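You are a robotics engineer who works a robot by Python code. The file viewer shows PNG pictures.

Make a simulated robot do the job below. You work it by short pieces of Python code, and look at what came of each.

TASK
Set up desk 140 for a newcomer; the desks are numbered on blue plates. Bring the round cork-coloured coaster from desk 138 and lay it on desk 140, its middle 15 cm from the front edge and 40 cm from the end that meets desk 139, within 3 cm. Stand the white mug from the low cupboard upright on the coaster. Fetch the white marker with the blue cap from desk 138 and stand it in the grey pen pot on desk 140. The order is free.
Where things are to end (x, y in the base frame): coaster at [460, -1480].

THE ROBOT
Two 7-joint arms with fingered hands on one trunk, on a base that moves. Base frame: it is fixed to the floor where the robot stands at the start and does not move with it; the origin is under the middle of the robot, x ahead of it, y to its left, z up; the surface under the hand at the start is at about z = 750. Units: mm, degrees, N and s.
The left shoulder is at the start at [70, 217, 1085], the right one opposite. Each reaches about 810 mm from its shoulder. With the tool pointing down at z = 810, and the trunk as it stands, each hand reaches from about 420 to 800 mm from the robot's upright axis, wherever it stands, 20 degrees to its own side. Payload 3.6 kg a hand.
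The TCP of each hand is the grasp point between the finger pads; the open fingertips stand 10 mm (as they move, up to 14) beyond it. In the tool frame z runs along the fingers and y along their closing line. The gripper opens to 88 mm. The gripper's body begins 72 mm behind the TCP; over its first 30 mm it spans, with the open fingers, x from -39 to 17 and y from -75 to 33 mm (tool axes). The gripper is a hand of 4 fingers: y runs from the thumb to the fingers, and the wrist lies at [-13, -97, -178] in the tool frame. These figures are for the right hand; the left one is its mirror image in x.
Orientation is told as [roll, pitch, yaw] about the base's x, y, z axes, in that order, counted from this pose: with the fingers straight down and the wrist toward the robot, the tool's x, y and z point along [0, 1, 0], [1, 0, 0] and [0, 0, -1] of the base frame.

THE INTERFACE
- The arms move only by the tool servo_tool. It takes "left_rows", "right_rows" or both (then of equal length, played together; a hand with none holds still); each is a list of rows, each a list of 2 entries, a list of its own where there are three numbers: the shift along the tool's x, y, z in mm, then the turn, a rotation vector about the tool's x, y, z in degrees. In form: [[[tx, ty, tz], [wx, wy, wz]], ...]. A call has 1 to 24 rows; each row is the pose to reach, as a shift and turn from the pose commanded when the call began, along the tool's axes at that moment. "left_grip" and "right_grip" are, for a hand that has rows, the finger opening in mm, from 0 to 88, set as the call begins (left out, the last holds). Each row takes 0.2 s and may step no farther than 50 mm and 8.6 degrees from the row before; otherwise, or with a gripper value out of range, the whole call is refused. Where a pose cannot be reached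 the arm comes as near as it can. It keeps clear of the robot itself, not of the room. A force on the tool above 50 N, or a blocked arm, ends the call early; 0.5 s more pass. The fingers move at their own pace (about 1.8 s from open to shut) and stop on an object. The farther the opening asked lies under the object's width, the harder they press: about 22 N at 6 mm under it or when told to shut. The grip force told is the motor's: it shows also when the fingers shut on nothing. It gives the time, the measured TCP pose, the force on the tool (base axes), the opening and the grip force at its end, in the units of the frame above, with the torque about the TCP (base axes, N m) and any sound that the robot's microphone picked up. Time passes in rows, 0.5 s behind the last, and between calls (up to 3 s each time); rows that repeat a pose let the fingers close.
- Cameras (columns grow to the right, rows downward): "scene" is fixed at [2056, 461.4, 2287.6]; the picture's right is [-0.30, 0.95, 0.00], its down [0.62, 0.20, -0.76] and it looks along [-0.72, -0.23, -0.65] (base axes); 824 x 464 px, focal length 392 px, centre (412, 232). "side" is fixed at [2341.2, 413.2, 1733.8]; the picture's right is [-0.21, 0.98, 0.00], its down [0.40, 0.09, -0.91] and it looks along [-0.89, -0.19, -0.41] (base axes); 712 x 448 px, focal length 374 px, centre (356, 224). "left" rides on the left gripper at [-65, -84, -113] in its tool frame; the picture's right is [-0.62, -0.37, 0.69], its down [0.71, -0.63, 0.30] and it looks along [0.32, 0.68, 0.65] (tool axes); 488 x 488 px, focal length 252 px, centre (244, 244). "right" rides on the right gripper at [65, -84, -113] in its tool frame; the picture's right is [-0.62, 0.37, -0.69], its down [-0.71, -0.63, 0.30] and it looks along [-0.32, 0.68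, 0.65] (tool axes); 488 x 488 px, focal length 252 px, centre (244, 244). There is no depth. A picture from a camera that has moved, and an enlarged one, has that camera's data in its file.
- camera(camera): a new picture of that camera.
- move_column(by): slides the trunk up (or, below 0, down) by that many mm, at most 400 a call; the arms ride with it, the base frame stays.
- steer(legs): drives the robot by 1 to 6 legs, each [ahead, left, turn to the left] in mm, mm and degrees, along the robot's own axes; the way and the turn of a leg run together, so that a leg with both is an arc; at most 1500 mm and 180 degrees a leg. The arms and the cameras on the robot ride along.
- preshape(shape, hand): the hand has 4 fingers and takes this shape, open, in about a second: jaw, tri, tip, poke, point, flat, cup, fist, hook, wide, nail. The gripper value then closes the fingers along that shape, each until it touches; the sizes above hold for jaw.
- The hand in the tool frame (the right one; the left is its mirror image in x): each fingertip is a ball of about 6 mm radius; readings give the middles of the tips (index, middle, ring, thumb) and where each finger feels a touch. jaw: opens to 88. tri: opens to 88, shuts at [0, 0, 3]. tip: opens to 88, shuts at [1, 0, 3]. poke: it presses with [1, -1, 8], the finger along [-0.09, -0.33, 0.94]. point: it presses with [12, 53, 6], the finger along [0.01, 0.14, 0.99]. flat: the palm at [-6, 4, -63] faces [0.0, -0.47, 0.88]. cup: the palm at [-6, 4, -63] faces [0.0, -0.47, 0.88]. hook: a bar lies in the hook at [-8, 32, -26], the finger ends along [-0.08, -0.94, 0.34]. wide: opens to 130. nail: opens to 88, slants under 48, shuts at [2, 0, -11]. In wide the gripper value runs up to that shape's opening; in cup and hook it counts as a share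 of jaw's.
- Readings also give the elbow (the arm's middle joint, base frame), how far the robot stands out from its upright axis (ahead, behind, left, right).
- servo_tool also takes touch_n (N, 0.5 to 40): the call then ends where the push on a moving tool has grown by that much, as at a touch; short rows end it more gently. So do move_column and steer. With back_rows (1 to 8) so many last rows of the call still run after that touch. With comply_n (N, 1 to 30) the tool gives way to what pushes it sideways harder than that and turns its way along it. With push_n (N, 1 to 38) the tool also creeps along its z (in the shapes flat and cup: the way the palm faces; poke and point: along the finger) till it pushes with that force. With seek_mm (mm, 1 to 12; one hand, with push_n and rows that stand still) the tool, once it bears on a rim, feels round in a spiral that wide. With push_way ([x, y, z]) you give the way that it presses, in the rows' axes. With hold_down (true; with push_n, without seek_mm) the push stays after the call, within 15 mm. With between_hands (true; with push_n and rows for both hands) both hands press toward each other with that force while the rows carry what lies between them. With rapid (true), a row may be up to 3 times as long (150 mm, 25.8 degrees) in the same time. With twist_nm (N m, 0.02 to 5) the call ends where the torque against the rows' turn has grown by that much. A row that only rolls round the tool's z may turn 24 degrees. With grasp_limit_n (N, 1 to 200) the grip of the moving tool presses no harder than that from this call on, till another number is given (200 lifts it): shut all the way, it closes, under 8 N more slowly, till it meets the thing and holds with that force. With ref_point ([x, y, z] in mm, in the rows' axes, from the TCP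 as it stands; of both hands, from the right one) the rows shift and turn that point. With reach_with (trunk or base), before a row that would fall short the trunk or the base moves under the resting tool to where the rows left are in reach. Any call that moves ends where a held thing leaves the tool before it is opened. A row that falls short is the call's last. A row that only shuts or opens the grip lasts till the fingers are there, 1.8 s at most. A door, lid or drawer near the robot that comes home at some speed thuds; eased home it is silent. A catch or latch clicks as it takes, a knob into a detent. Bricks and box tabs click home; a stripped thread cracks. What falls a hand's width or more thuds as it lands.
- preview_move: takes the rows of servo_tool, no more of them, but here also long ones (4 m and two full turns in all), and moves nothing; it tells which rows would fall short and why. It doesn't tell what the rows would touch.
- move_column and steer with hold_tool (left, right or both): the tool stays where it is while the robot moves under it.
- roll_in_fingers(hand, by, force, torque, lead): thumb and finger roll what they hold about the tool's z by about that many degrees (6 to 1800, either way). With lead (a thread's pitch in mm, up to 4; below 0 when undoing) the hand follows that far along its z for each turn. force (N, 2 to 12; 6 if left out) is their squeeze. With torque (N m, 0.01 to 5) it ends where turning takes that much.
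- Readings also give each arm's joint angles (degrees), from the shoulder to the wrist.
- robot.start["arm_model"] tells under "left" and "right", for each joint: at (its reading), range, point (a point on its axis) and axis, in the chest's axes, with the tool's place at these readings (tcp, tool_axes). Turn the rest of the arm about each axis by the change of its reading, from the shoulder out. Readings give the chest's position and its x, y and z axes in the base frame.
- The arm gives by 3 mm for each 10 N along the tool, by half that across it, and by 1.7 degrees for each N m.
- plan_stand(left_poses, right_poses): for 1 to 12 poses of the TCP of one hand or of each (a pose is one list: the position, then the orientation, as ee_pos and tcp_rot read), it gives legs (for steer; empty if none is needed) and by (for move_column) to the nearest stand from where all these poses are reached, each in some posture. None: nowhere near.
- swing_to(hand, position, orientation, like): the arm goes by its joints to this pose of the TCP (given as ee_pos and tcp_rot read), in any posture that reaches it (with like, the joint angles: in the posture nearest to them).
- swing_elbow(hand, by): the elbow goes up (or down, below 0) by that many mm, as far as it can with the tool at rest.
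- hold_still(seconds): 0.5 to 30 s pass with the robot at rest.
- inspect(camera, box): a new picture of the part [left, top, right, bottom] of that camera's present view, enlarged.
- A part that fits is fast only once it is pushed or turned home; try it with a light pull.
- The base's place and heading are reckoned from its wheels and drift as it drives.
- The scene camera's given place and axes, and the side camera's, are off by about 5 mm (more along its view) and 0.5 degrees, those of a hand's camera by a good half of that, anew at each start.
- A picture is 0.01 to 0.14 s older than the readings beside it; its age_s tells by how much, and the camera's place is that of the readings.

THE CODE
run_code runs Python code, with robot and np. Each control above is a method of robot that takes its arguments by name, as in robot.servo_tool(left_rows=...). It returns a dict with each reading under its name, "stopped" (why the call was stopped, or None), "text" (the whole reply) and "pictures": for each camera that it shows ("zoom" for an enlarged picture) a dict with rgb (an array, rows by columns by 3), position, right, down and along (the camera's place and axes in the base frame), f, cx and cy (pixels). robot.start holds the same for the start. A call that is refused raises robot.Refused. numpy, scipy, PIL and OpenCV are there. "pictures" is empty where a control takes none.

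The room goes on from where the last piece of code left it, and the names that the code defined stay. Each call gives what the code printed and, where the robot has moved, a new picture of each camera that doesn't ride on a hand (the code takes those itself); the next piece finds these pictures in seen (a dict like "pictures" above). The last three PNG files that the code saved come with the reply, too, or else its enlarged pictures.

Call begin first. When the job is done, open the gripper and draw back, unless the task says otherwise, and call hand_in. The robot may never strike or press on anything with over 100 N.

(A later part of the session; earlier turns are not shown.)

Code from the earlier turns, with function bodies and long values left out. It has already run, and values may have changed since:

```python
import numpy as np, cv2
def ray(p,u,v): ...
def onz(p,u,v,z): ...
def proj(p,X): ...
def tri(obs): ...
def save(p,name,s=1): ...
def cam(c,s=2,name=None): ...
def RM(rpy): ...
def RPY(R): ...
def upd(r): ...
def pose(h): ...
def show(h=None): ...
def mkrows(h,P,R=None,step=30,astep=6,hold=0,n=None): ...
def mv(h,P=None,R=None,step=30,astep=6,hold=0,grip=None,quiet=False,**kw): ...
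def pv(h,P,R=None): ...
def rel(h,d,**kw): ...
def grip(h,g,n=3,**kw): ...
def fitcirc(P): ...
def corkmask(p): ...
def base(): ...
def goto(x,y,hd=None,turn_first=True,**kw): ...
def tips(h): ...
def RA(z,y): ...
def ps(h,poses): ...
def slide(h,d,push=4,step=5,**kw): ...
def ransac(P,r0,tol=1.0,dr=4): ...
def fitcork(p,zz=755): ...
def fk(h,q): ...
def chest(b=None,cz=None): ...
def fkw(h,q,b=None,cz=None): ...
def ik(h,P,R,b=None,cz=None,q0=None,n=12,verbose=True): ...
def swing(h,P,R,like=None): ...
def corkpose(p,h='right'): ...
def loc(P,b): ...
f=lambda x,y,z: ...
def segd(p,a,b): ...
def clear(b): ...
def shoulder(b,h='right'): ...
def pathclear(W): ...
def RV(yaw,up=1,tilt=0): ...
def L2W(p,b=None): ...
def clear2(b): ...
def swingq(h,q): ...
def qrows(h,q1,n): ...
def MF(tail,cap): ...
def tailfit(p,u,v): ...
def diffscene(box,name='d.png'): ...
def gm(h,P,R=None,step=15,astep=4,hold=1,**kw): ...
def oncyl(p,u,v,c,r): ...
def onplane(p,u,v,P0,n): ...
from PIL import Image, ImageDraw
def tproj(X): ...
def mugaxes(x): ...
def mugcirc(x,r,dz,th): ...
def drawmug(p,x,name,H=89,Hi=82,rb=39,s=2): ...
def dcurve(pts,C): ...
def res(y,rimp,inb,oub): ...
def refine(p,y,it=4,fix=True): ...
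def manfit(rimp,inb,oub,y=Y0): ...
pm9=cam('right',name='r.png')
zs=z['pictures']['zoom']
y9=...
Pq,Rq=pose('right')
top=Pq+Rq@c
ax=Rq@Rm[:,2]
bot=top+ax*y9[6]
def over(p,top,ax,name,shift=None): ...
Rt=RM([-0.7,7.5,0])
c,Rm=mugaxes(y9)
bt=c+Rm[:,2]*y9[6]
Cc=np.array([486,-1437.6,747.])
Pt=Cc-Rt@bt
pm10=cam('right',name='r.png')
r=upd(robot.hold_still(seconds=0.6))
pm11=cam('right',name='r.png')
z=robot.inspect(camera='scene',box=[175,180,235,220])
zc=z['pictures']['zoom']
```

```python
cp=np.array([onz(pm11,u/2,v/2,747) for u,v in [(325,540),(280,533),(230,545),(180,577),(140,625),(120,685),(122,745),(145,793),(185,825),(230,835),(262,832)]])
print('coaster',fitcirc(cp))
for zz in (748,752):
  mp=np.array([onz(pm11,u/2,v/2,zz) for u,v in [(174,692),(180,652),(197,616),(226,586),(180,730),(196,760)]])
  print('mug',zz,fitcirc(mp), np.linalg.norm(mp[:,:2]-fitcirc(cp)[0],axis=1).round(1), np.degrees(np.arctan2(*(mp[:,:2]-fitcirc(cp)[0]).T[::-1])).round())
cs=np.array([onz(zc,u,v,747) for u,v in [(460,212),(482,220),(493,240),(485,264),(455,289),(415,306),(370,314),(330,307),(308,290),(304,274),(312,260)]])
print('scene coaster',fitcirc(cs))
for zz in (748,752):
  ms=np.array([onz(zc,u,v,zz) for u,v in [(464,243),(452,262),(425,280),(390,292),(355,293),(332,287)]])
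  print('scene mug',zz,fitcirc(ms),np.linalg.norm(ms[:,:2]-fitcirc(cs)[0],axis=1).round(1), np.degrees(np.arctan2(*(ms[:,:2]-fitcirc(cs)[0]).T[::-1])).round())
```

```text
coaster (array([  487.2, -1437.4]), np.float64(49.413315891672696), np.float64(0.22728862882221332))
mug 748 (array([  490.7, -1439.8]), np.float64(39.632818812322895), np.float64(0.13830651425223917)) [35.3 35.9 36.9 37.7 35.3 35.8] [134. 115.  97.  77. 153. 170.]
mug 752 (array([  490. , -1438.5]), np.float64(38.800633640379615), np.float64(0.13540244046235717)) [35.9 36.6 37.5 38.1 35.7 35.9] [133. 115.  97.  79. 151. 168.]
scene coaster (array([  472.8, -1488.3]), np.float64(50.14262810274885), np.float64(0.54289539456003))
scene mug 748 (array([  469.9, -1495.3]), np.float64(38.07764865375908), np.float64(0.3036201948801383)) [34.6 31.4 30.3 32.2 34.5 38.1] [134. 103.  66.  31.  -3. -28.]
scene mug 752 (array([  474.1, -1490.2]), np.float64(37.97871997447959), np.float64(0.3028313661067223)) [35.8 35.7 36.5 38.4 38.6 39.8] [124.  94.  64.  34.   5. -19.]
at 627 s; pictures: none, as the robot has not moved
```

```python
Rt2=RM([-0.5,7.5,0])
gm('right',[525,-1441.3,819.5],Rt2,step=2,hold=0)
gm('right',[522.3,-1439.3,819.5],Rt2,step=2,hold=2)
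r=gm('right',[522.3,-1439.3,806],Rt2,step=1,astep=3,hold=0,touch_n=4.5)
r=upd(robot.hold_still(seconds=0.8));print(r['right_mean force'],r['right_torque']);show('right');tips('right')
pm12=cam('right',name='r.png')
z=robot.inspect(camera='scene',box=[175,180,235,220]); save(z['pictures']['zoom'],'z2.png',1); zc=z['pictures']['zoom']
```

```text
right pos [525.2, -1442.6, 817.8] rot [-0.7, 7.5, 0.0] F [-0.1, 0.3, -2.6] gap 0.0 gf 22.1 q [51.1, 45.3, -42.2, 44.5, 56.6, -53.5, 3.7] elb [135.7, -1444.3, 1059.9]
  t 627.6 base [-199.1, -1112.0, 13.3] chest [-199.3, -1111.2, 1176.6] out [673.0, 321.0, 559.0, 533.0] stopped None
right pos [523.0, -1438.5, 821.8] rot [-0.4, 7.4, 0.0] F [-0.3, 0.0, -3.2] gap 0.0 gf 21.5 q [50.3, 46.3, -41.9, 46.9, 56.7, -54.2, 5.0] elb [129.2, -1449.3, 1059.2]
  t 628.7 base [-199.1, -1112.0, 13.3] chest [-199.2, -1111.1, 1176.6] out [671.0, 321.0, 559.0, 530.0] stopped None
right pos [521.3, -1440.0, 814.8] rot [-0.7, 7.7, 0.0] F [-0.2, 0.3, -1.6] gap 0.0 gf 21.9 q [50.4, 45.5, -42.0, 45.4, 56.5, -53.8, 4.3] elb [128.9, -1446.5, 1059.5]
  t 631.1 base [-199.1, -1112.0, 13.3] chest [-199.6, -1110.9, 1176.6] out [671.0, 321.0, 559.0, 530.0] stopped stopped in row 9 (right hand): the force on the tool changed by as much as was asked; the commanded pose now lies on the row's line, as far along as the tool got
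[-0.18, -0.04, -1.25] [-0.03, -0.12, 0.01]
right pos [521.6, -1440.0, 814.7] rot [-0.6, 7.6, -0.1] F [0.8, -0.1, -1.7] gap 0.0 gf 21.6 q [50.4, 45.5, -42.0, 45.4, 56.5, -53.7, 4.3] elb [128.9, -1446.5, 1059.5]
  t 631.9 base [-199.1, -1112.0, 13.3] chest [-199.4, -1111.0, 1176.6] out [672.0, 321.0, 559.0, 530.0] stopped None
[[6.3, 2.8, 4.5], [-7.5, 0.6, 2.7], [-22.5, -6.5, -3.9], [1.2, -4.3, 2.0]] [[5.3, -0.6, 3.4], [-6.1, -2.6, 3.6], [-18.8, -9.2, -3.1], [1.4, -4.0, 2.6]]
at 632 s; pictures: scene, side, r.png, z2.png
```

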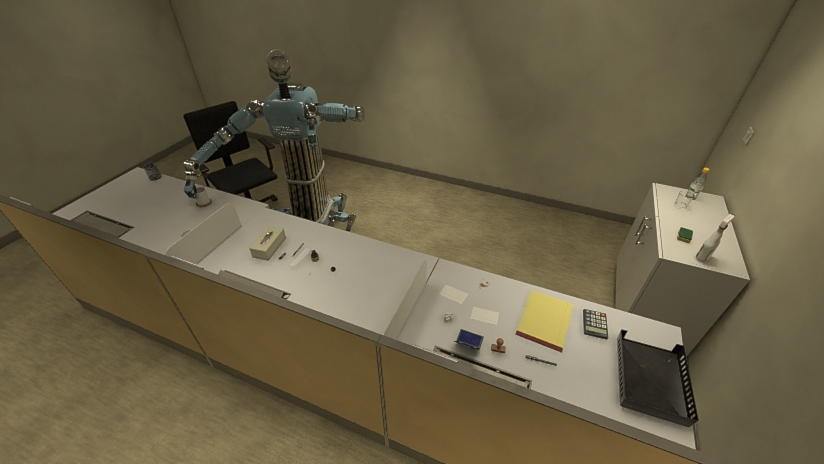

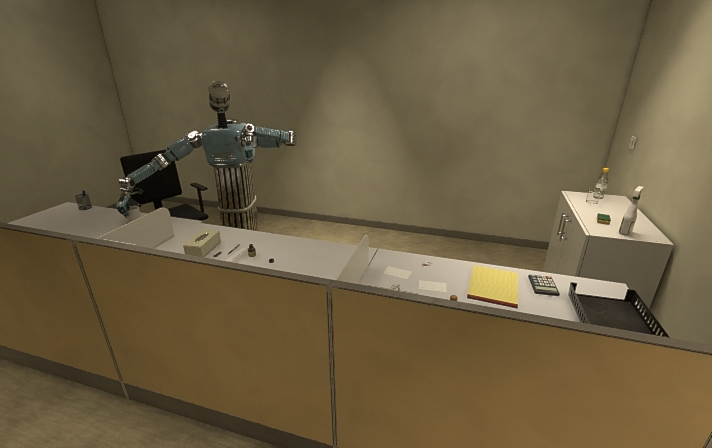

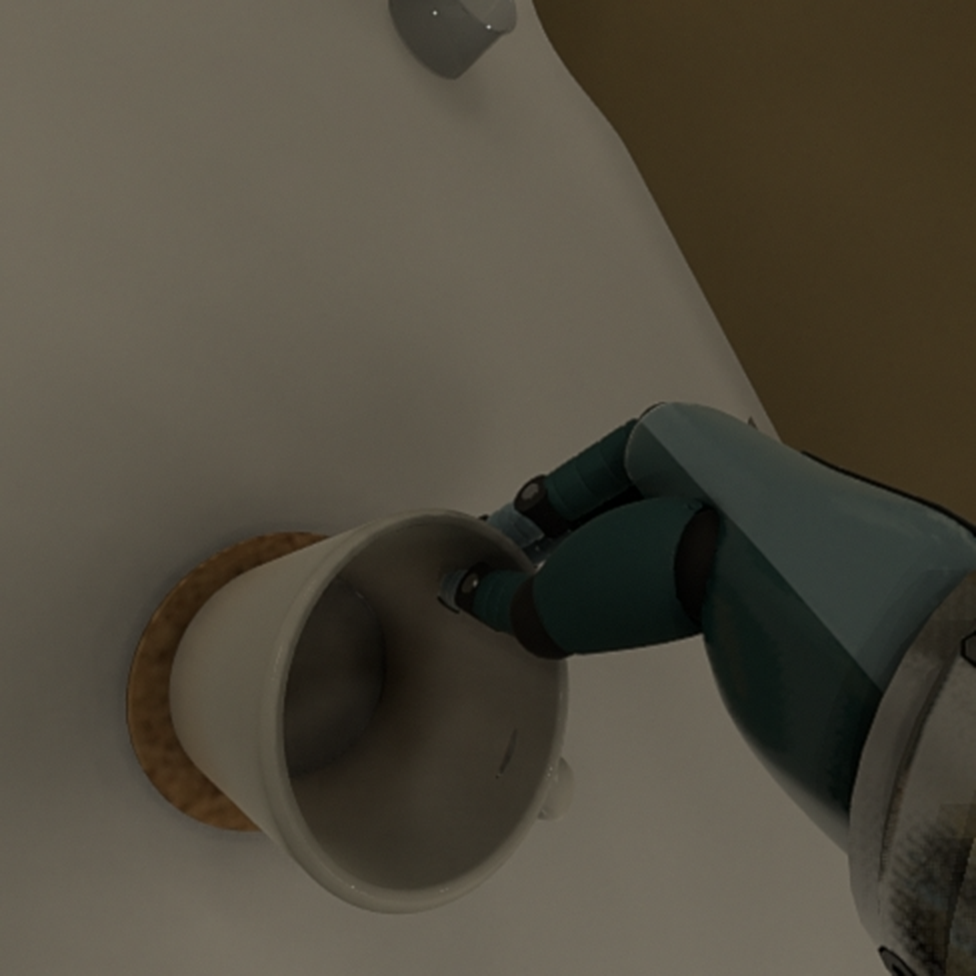

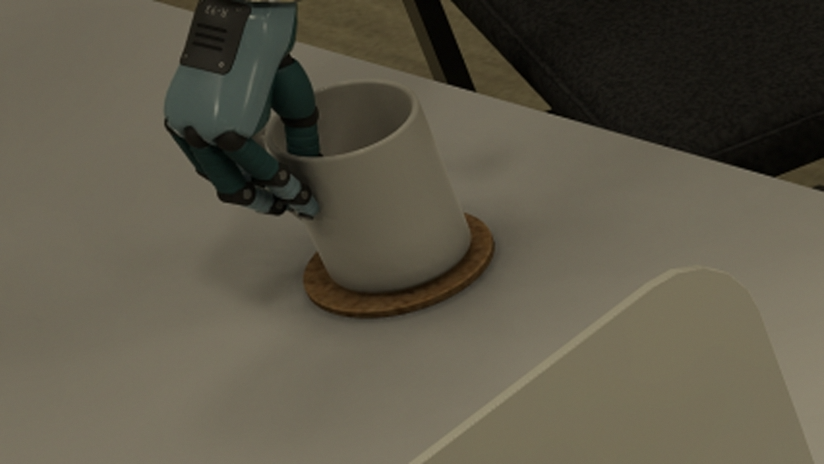

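```python
mv('right',[520,-1440,813.2],RM([-0.6,6.1,0]),step=0.8,astep=0.5,hold=2)
r=upd(robot.hold_still(seconds=0.8));print(r['right_mean force'],r['right_torque']);show('right');tips('right')
pm13=cam('right',name='r.png')
z=robot.inspect(camera='scene',box=[175,180,235,220]); save(z['pictures']['zoom'],'z2.png',1); zc=z['pictures']['zoom']
```

```text
right pos [520.4, -1439.6, 815.3] rot [-0.9, 6.0, -0.1] F [1.1, 0.3, 1.4] gap 0.0 gf 22.0 q [48.2, 47.2, -41.6, 48.9, 56.0, -52.2, 6.4] elb [121.2, -1452.9, 1056.5]
  t 633.3 base [-199.1, -1112.0, 13.3] chest [-199.4, -1108.4, 1175.9] out [668.0, 321.0, 560.0, 529.0] stopped None
[0.41, -0.24, 1.87] [-0.03, -0.08, -0.02]
right pos [520.4, -1439.6, 815.3] rot [-0.9, 6.0, -0.1] F [0.1, -0.7, 1.5] gap 0.0 gf 22.4 q [48.2, 47.2, -41.7, 48.9, 56.0, -52.2, 6.4] elb [121.2, -1452.9, 1056.5]
  t 634.1 base [-199.1, -1112.0, 13.3] chest [-199.5, -1108.5, 1175.8] out [668.0, 321.0, 560.0, 529.0] stopped None
[[6.3, 2.8, 4.5], [-7.5, 0.6, 2.7], [-22.1, -7.0, -4.0], [1.2, -4.3, 2.0]] [[4.9, 0.4, 4.3], [-6.3, -1.9, 3.6], [-18.9, -10.0, -2.4], [0.8, -3.8, 1.9]]
at 634 s; pictures: scene, side, r.png, z2.png
```

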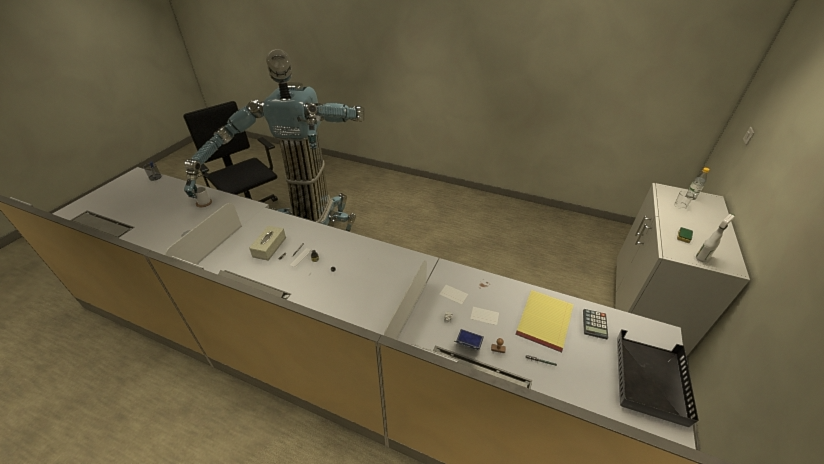

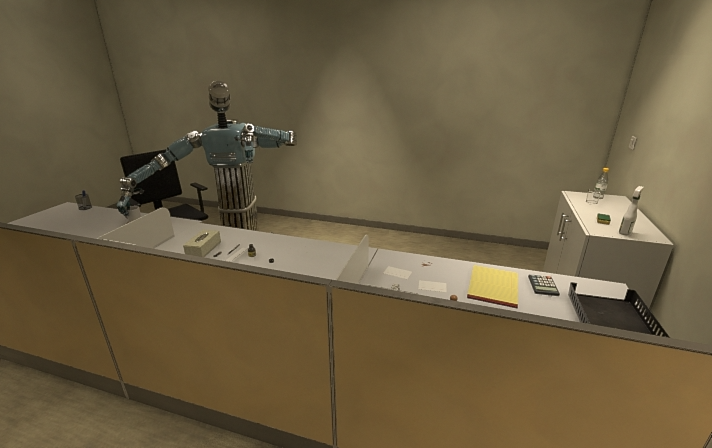

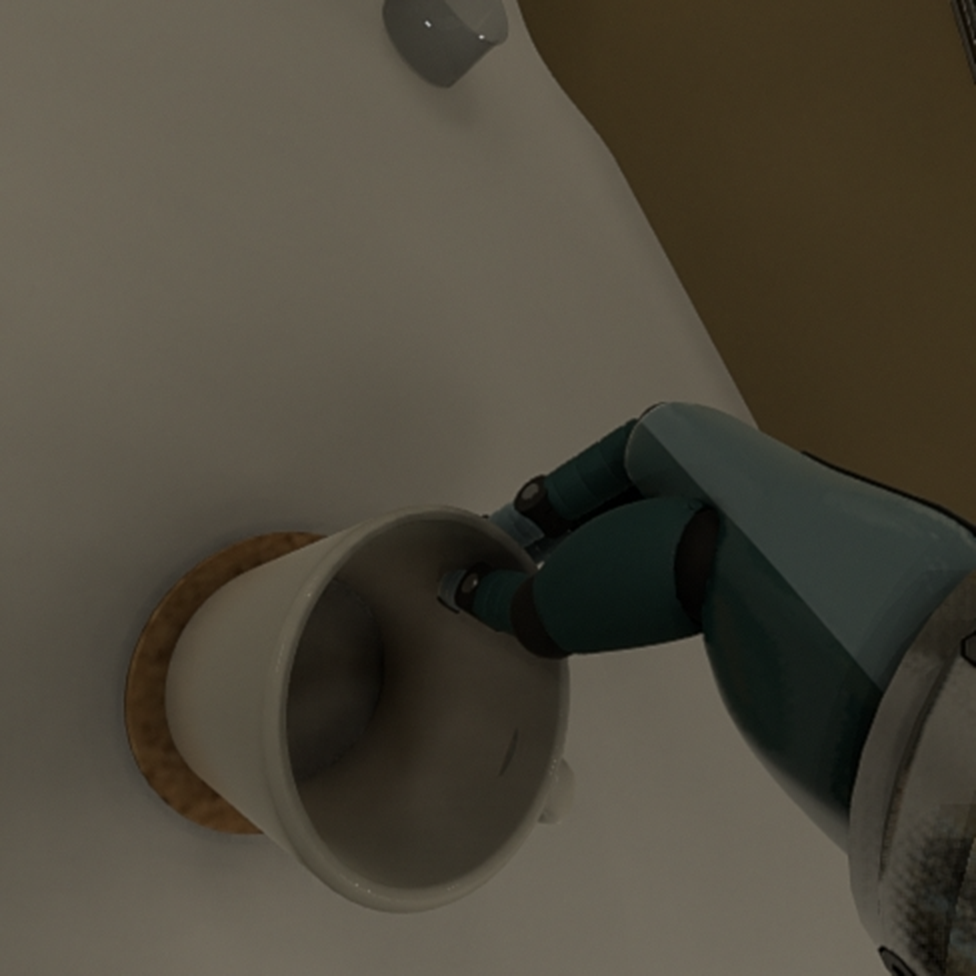

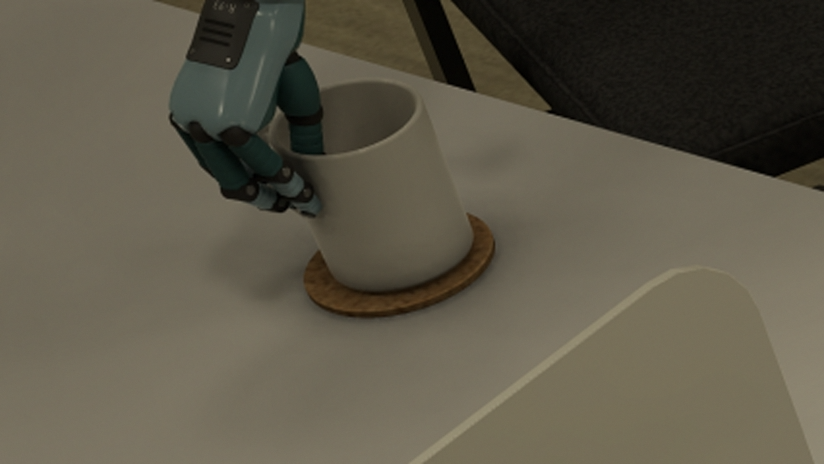

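```python
grip('right',12,n=4);tips('right')
grip('right',30,n=4);tips('right')
pm14=cam('right',name='r.png')
z=robot.inspect(camera='scene',box=[175,180,235,220]); save(z['pictures']['zoom'],'z2.png',1); zc=z['pictures']['zoom']
```

```text
right pos [520.3, -1439.6, 815.5] rot [-0.8, 6.1, -0.1] F [-1.6, -0.7, 0.0] gap 11.3 gf 0.0 q [48.2, 47.2, -41.6, 49.0, 56.0, -52.3, 6.4] elb [121.2, -1452.9, 1056.5]
  t 637.0 base [-199.1, -1112.0, 13.3] chest [-199.2, -1108.6, 1175.8] out [672.0, 321.0, 559.0, 529.0] stopped None
[[5.4, 12.2, 3.3], [-9.3, 11.9, 3.8], [-23.1, 12.3, -0.1], [-0.1, -11.3, 2.9]] None
right pos [520.3, -1439.5, 815.5] rot [-0.8, 6.1, -0.1] F [0.1, -0.4, -0.6] gap 28.0 gf 0.1 q [48.2, 47.2, -41.6, 49.0, 56.0, -52.3, 6.4] elb [121.2, -1452.9, 1056.5]
  t 638.5 base [-199.1, -1112.0, 13.3] chest [-199.2, -1108.6, 1175.8] out [678.0, 321.0, 559.0, 529.0] stopped None
[[4.6, 21.8, 3.2], [-9.1, 20.9, 2.8], [-22.9, 21.2, 0.6], [-0.8, -22.0, 3.0]] None
at 639 s; pictures: scene, side, r.png, z2.png
```

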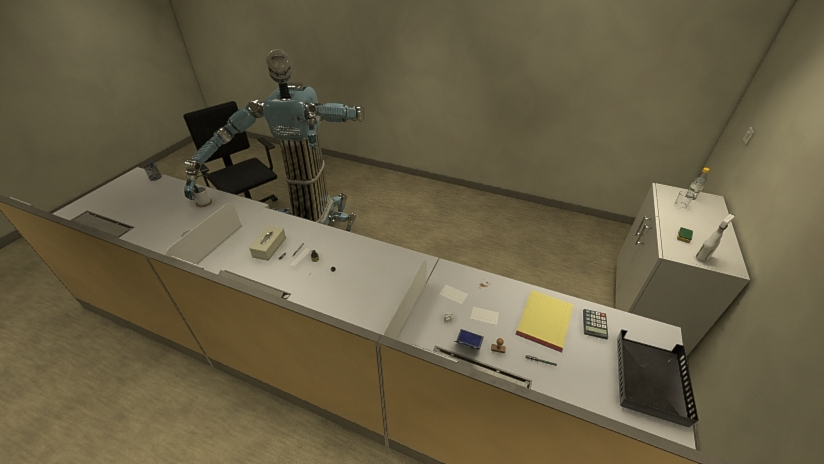

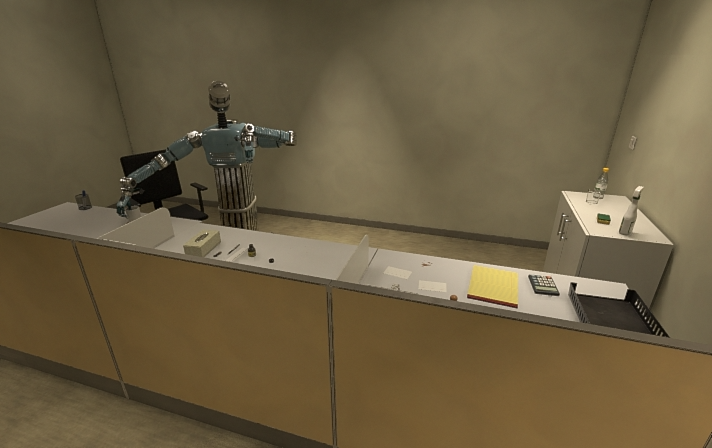

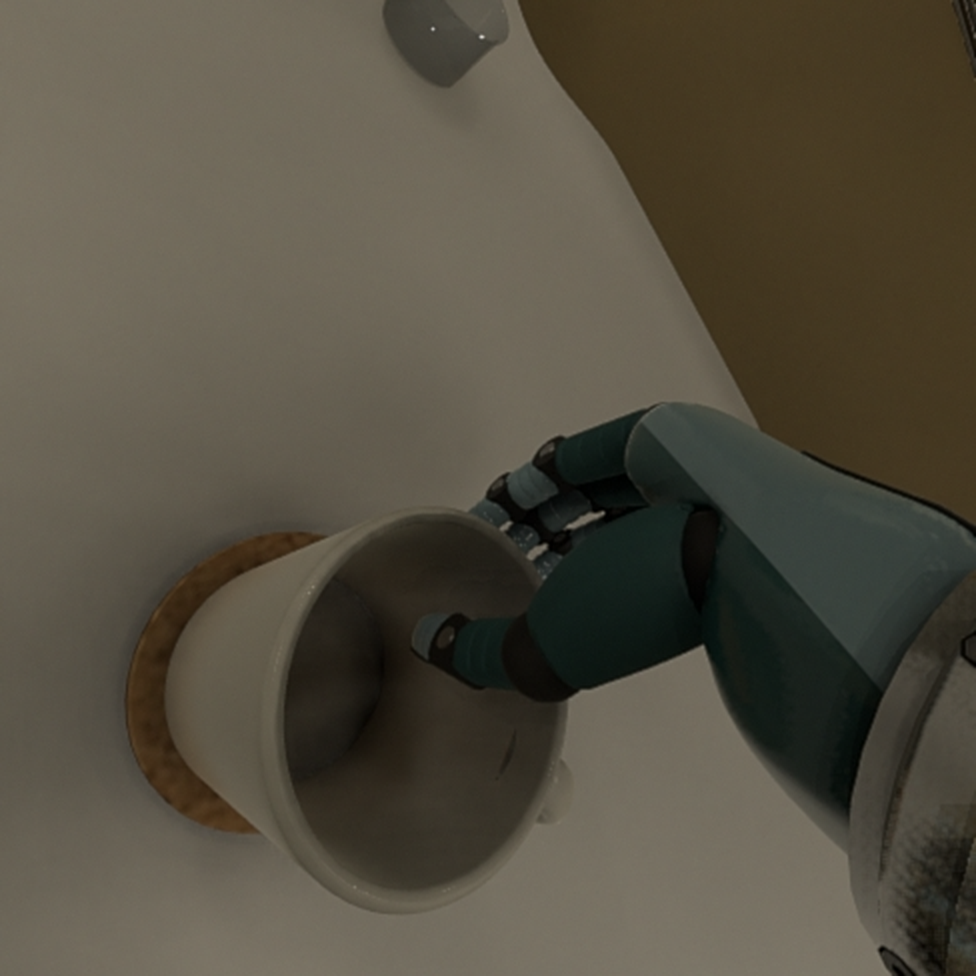

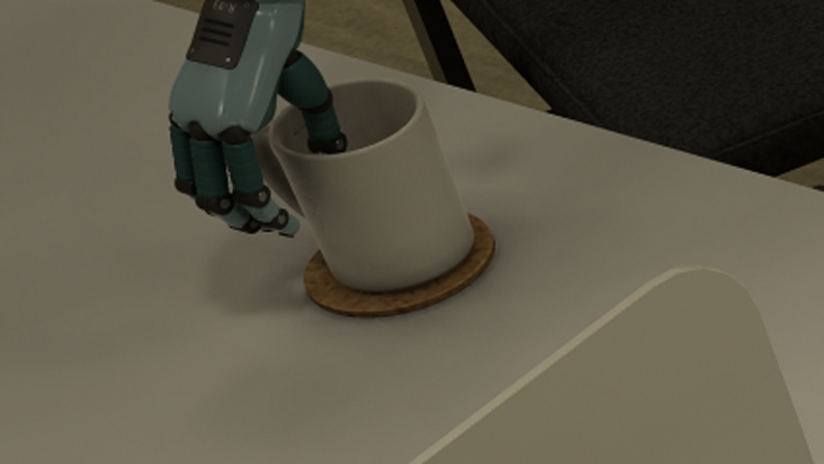

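```python
P,R=pose('right')
gm('right',P+[0,0,60],R,step=6,hold=0)
gm('right',P+[0,0,110],R,step=15,hold=0)
gm('right',[400,-1480,1000],RM([0,0,0]),step=20,astep=3,hold=2)
pf1=cam('right',name='r.png')
z=robot.inspect(camera='scene',box=[120,150,300,250]); save(z['pictures']['zoom'],'z2.png',1); zc=z['pictures']['zoom']
```

```text
right pos [518.9, -1439.6, 874.7] rot [-0.8, 6.1, -0.1] F [-0.3, 1.2, 0.1] gap 28.0 gf 0.0 q [50.0, 51.9, -39.9, 57.6, 55.9, -60.0, 9.4] elb [120.2, -1470.0, 1071.3]
  t 640.9 base [-199.1, -1112.0, 13.3] chest [-199.3, -1108.5, 1175.8] out [676.0, 321.0, 560.0, 529.0] stopped None
right pos [520.5, -1439.5, 926.4] rot [-0.8, 6.1, -0.1] F [0.0, 0.3, -0.7] gap 28.0 gf 0.0 q [53.7, 53.5, -38.6, 60.7, 55.9, -66.4, 9.8] elb [121.9, -1474.7, 1087.3]
  t 642.3 base [-199.1, -1112.0, 13.3] chest [-199.2, -1108.6, 1175.8] out [678.0, 321.0, 559.0, 529.0] stopped None
right pos [399.5, -1481.1, 999.3] rot [0.0, 0.1, -0.1] F [0.1, 0.2, -0.2] gap 28.0 gf 0.0 q [28.0, 98.7, -33.5, 101.0, 81.3, -49.2, 25.9] elb [-9.8, -1571.4, 1211.1]
  t 644.6 base [-199.1, -1112.0, 13.3] chest [-199.4, -1108.8, 1175.8] out [549.0, 321.0, 559.0, 561.0] stopped None
at 645 s; pictures: scene, side, r.png, z2.png
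```

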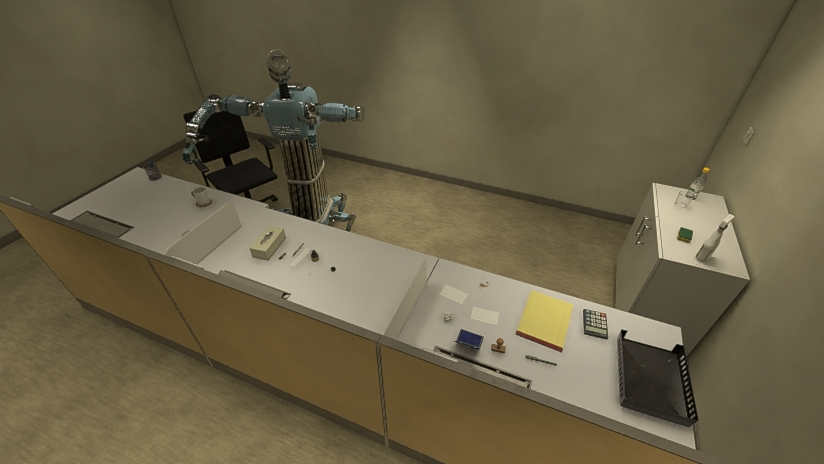

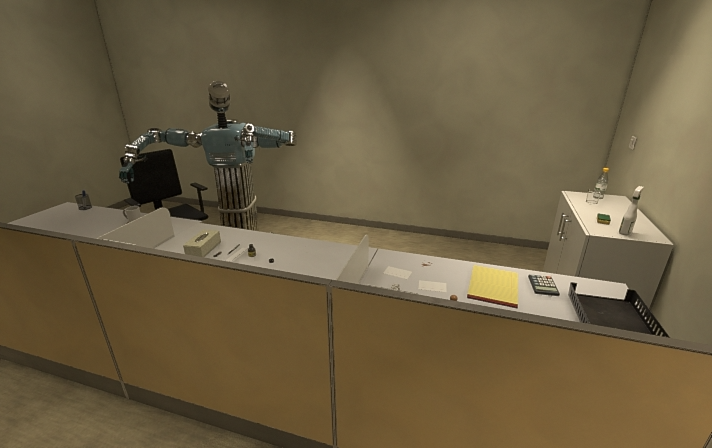

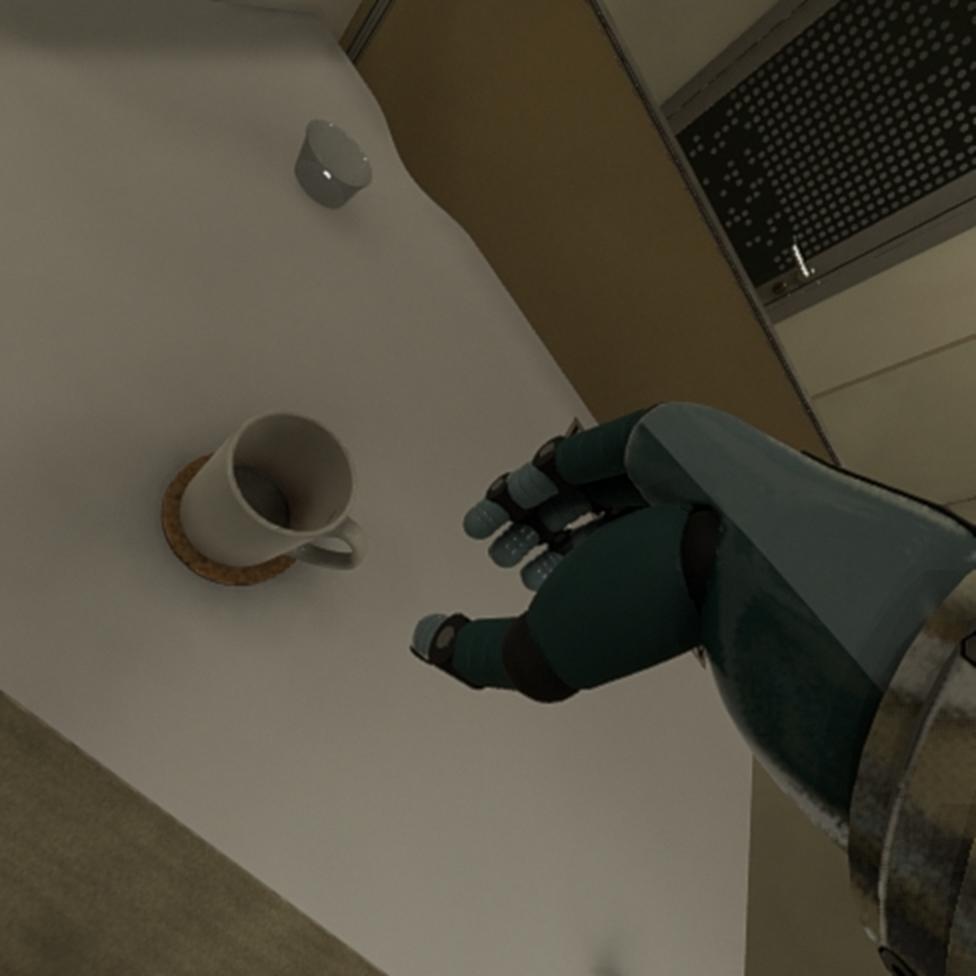

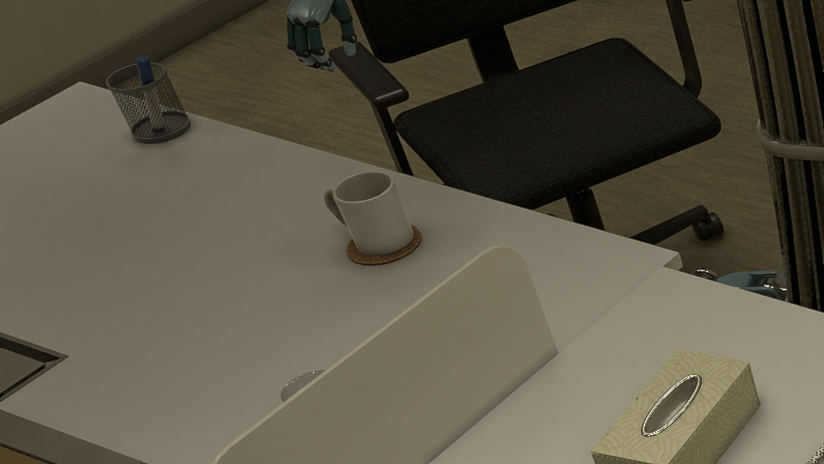

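```python
cp=np.array([onz(pf1,u/2,v/2,747) for u,v in [(207,456),(185,468),(168,490),(163,515),(170,545),(190,570),(220,583),(250,584),(275,576),(294,561)]])
CF=fitcirc(cp);print('coaster',CF)
rp=np.array([onz(pf1,u/2,v/2,840) for u,v in [(285,415),(250,423),(233,445),(230,475),(245,510),(275,531),(305,537),(335,523),(352,495),(350,462),(325,428)]])
print('rim',fitcirc(rp))
E1=onz(pf1,0,345,742.3);E2=onz(pf1,385/2,975/2,742.3);print(E1,E2)
d=(E2-E1)[:2];d/=np.linalg.norm(d);n=np.array([-d[1],d[0]]);print('from front edge',(CF[0]-E1[:2])@n)
gm('right',[300,-1300,1040],RM([0,0,8]),step=25,astep=4,hold=3,grip=88)
pf2=cam('right',name='r.png')
```

```text
coaster (array([  484.5, -1439.3]), np.float64(48.80955562451852), np.float64(0.3402776511587005))
rim (array([  483.9, -1437.3]), np.float64(37.94394248659746), np.float64(0.6282867435738503))
[  335.1 -1419.5   742.3] [  315.8 -1717.8   742.3]
from front edge 150.33535600045676
right pos [302.1, -1300.4, 1039.5] rot [-0.1, -0.4, 8.3] F [-0.5, -0.7, 0.3] gap 82.7 gf 0.0 q [32.8, 95.7, -25.6, 134.0, 70.0, -66.9, 51.8] elb [-4.5, -1570.5, 1205.0]
  t 647.3 base [-199.1, -1112.0, 13.3] chest [-199.4, -1110.8, 1174.5] out [507.0, 321.0, 559.0, 564.0] stopped None
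at 647 s; pictures: scene, side, r.png
```

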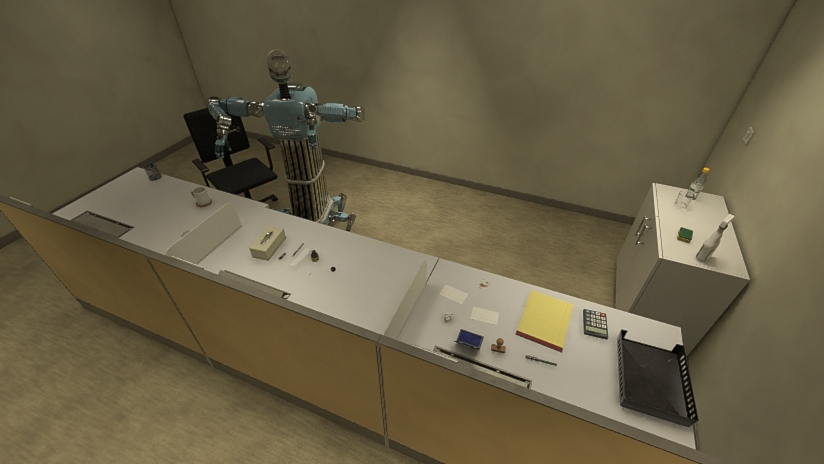

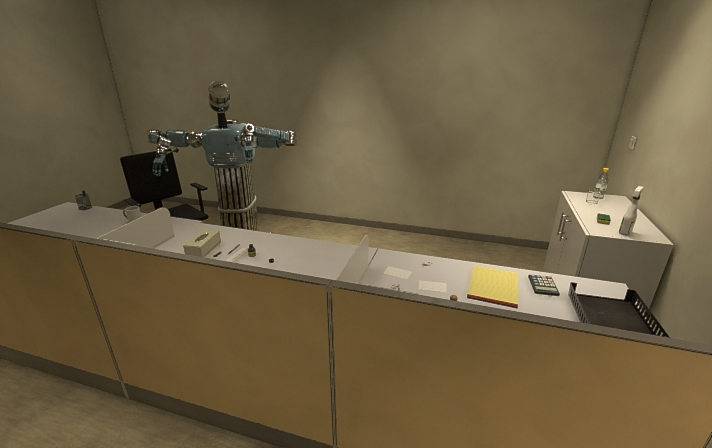

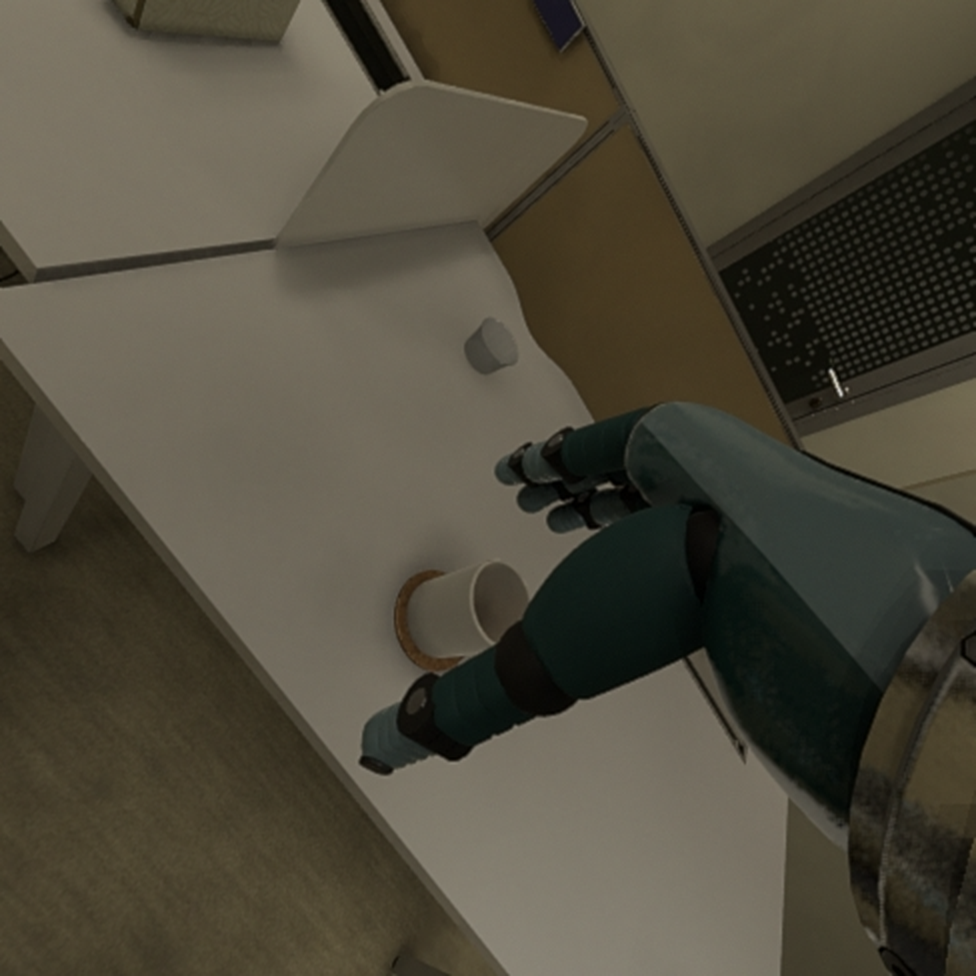

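```python
cp=np.array([onz(pf2,u/2,v/2,747) for u,v in [(443,572),(425,571),(407,582),(396,603),(395,628),(404,653),(422,670),(445,671)]])
C2=fitcirc(cp);print('coaster',C2)
A=onz(pf2,2,287/2,742.3);B=onz(pf2,272/2,248/2,742.3);print(A,B)
d=(B-A)[:2];d/=np.linalg.norm(d);n=np.array([d[1],-d[0]]);print('from end',(C2[0]-A[:2])@n,(CF[0]-A[:2])@n)
E1=onz(pf2,0,337/2,742.3);E2=onz(pf2,510/2,975/2,742.3)
d=(E2-E1)[:2];d/=np.linalg.norm(d);n=np.array([-d[1],d[0]]);print('from front edge',(C2[0]-E1[:2])@n)
def cmp(box,name):
    now=robot.camera(camera='scene')['pictures']['scene']['rgb'];old=robot.start['pictures']['scene']['rgb']
    l,t,r_,b=box;s=int(900/(r_-l))
    ims=[cv2.resize(x[t:b,l:r_],None,fx=s,fy=s,interpolation=cv2.INTER_CUBIC) for x in (old,now)]
    Image.fromarray(np.vstack(ims)).save(name)
cmp([60,95,360,290],'a.png');cmp([400,250,700,430],'b.png');cmp([600,115,780,290],'c.png')
```

```text
coaster (array([  485.2, -1435.7]), np.float64(50.26363777396563), np.float64(0.43425968036715235))
[  381.4 -1029.1   742.3] [  609.4 -1042.7   742.3]
from end 399.68367865096064 403.32284363400817
from front edge 149.60436364725854
at 647 s; pictures: a.png, b.png, c.png
```

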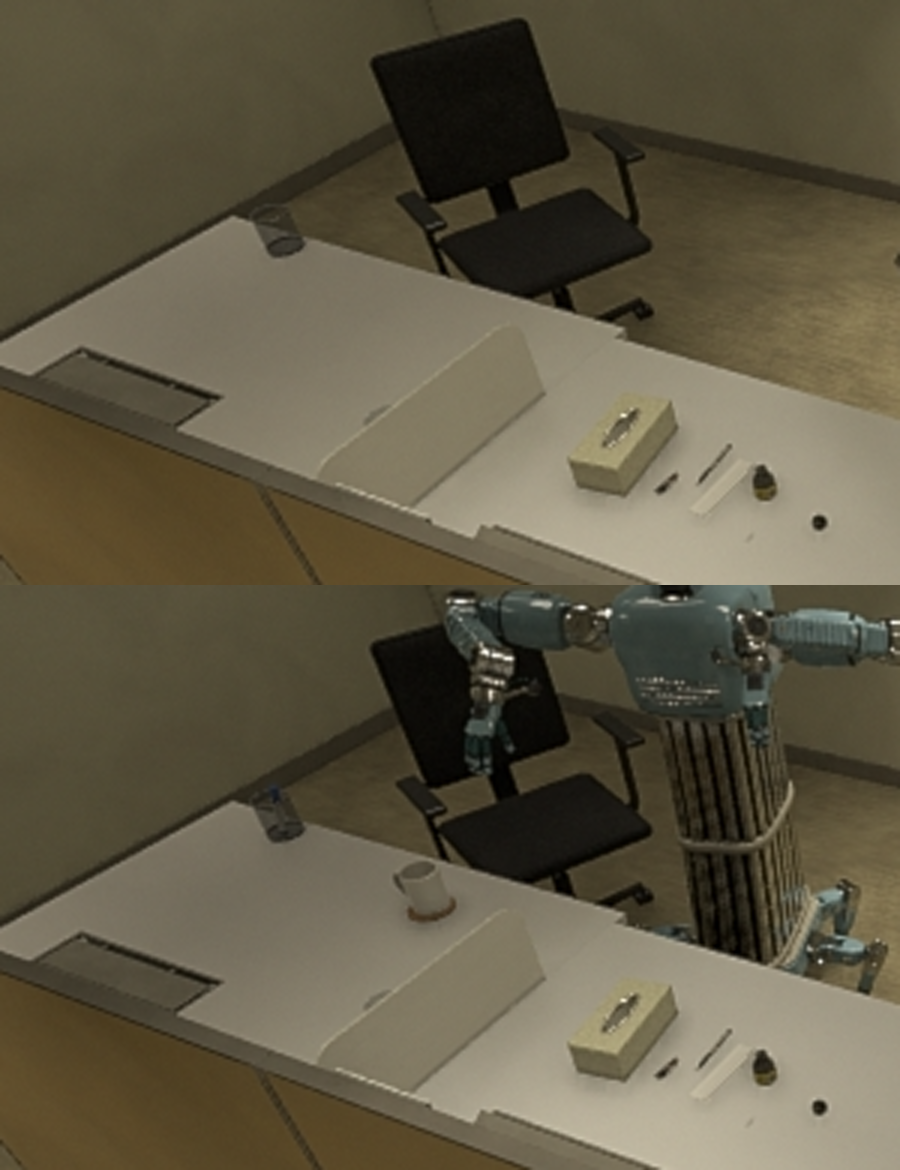

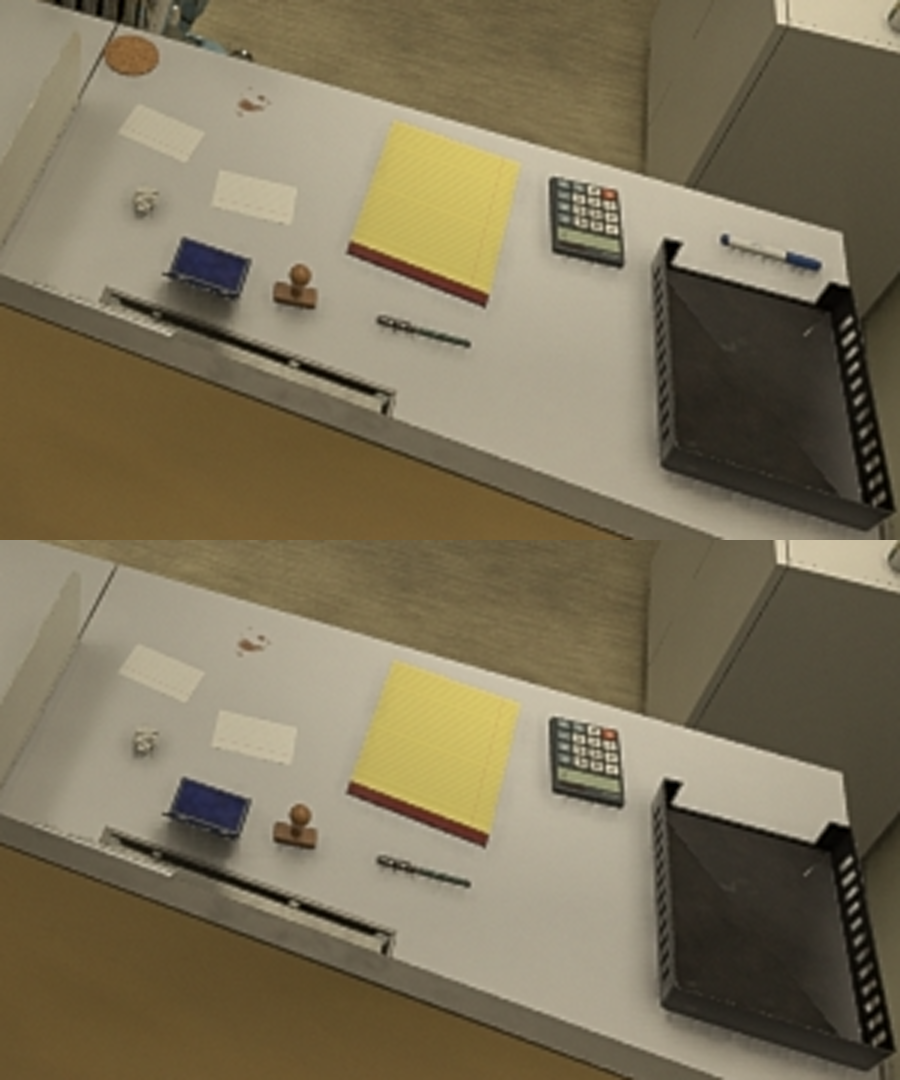

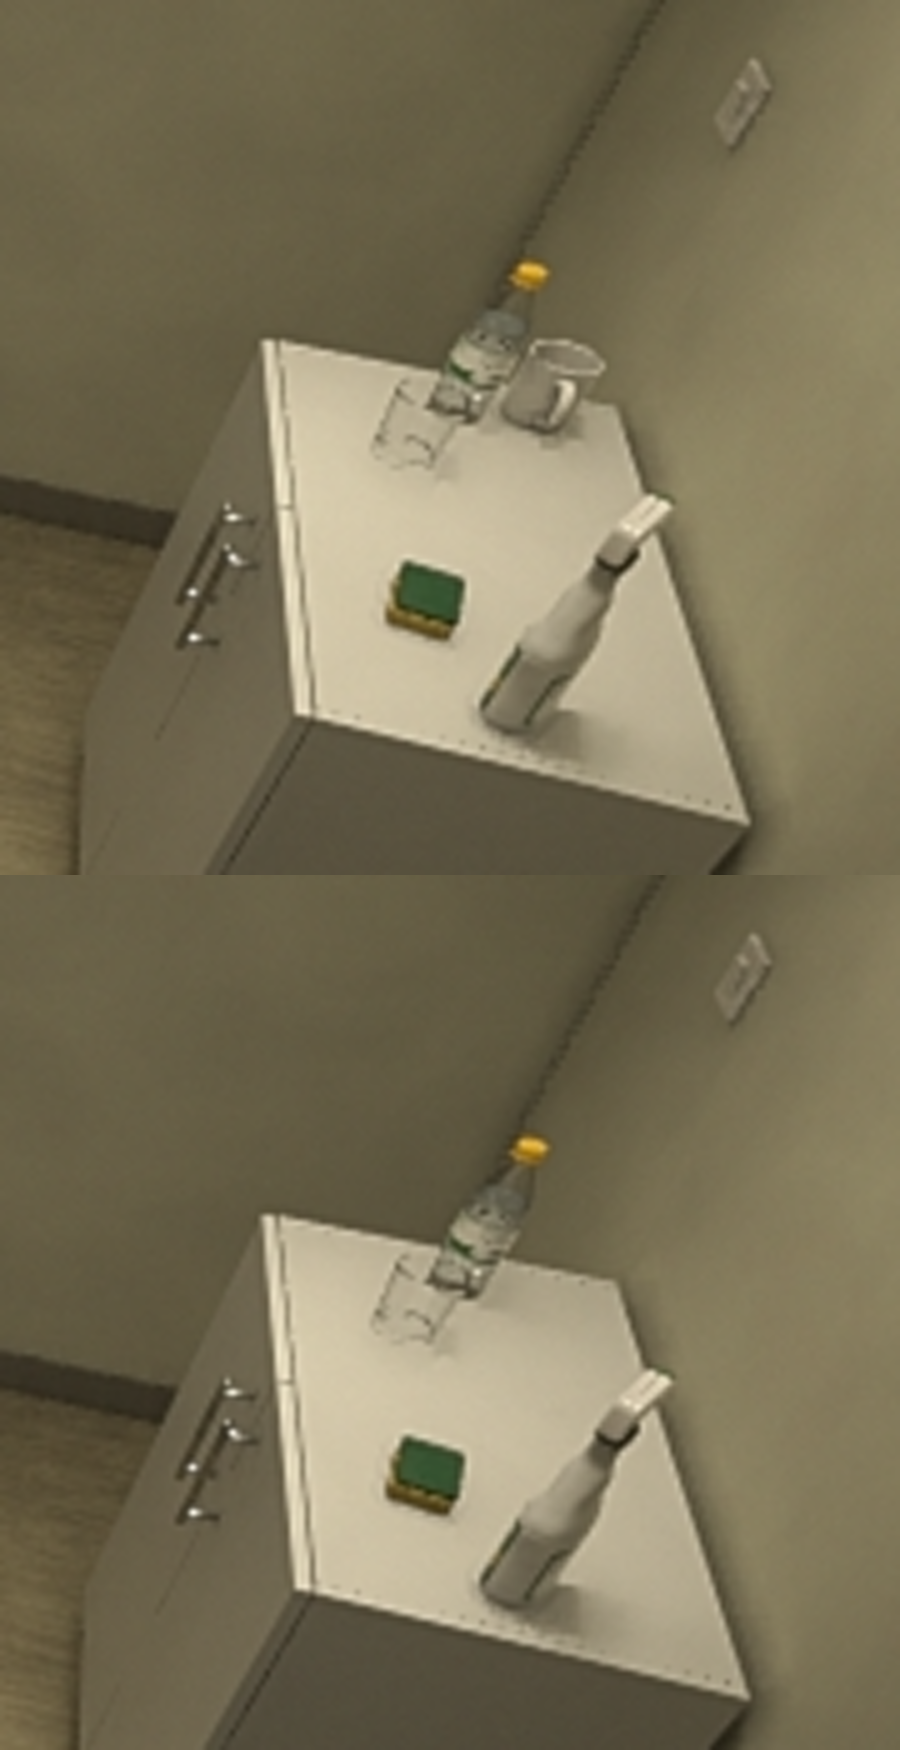

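```python
r=upd(robot.hold_still(seconds=2));show()
z=robot.inspect(camera='scene',box=[130,150,240,215]); save(z['pictures']['zoom'],'z2.png',1)
z=robot.inspect(camera='side',box=[65,175,165,235]); save(z['pictures']['zoom'],'z.png',1)
```

```text
left pos [114.6, -771.2, 1106.0] rot [0.1, 0.4, 26.2] F [0.3, -0.1, 0.1] gap 87.9 gf 0.0 q [87.0, 89.5, -60.3, 143.9, 78.1, -91.2, 65.2] elb [-217.9, -608.1, 1189.2]
right pos [301.9, -1300.4, 1039.5] rot [-0.1, -0.4, 8.3] F [-0.6, -0.5, 0.6] gap 82.7 gf 0.0 q [32.8, 95.7, -25.6, 134.0, 70.0, -66.9, 51.8] elb [-4.5, -1570.5, 1205.0]
  t 649.3 base [-199.1, -1112.0, 13.3] chest [-199.6, -1110.8, 1174.5] out [507.0, 321.0, 559.0, 564.0] stopped None
at 649 s; pictures: scene, side, z2.png, z.png
```

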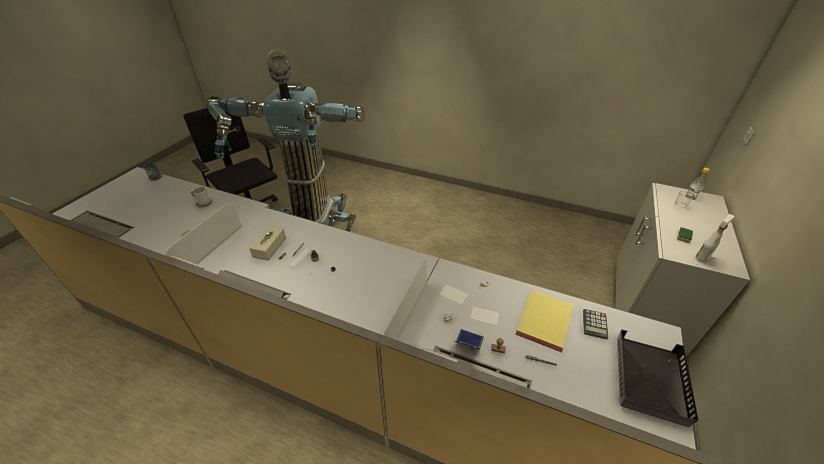

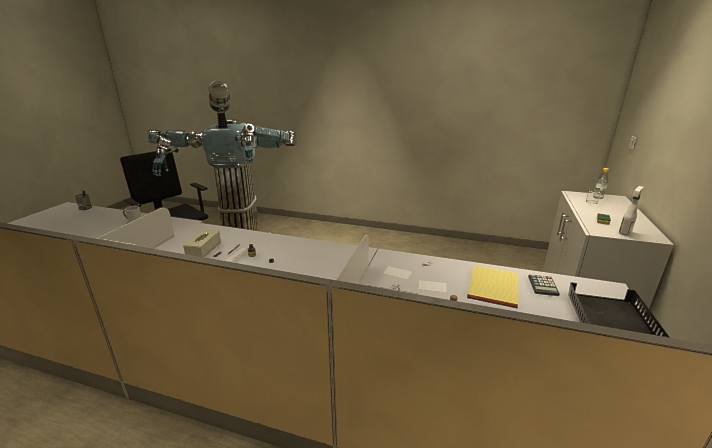

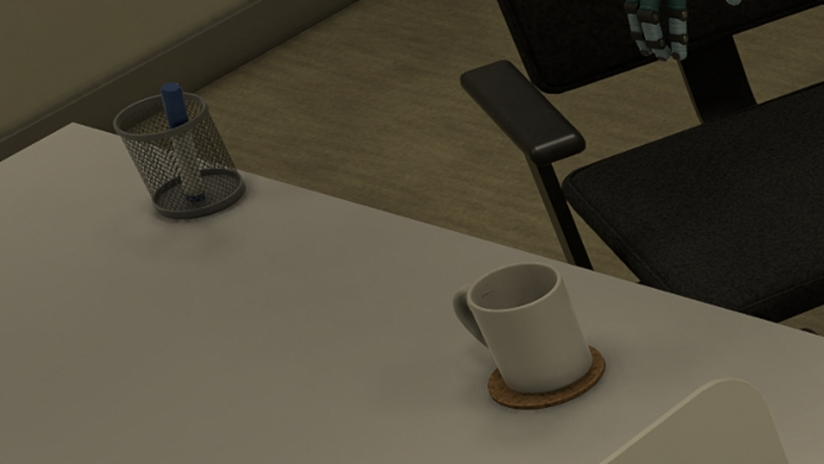

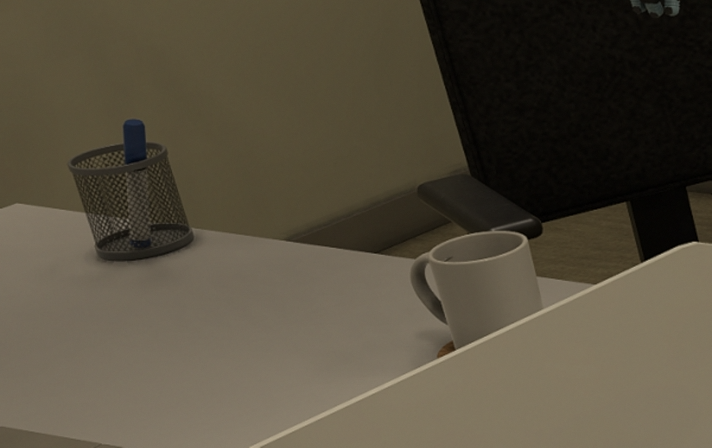

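Request:
hand_in()

```text
Handed in.
```

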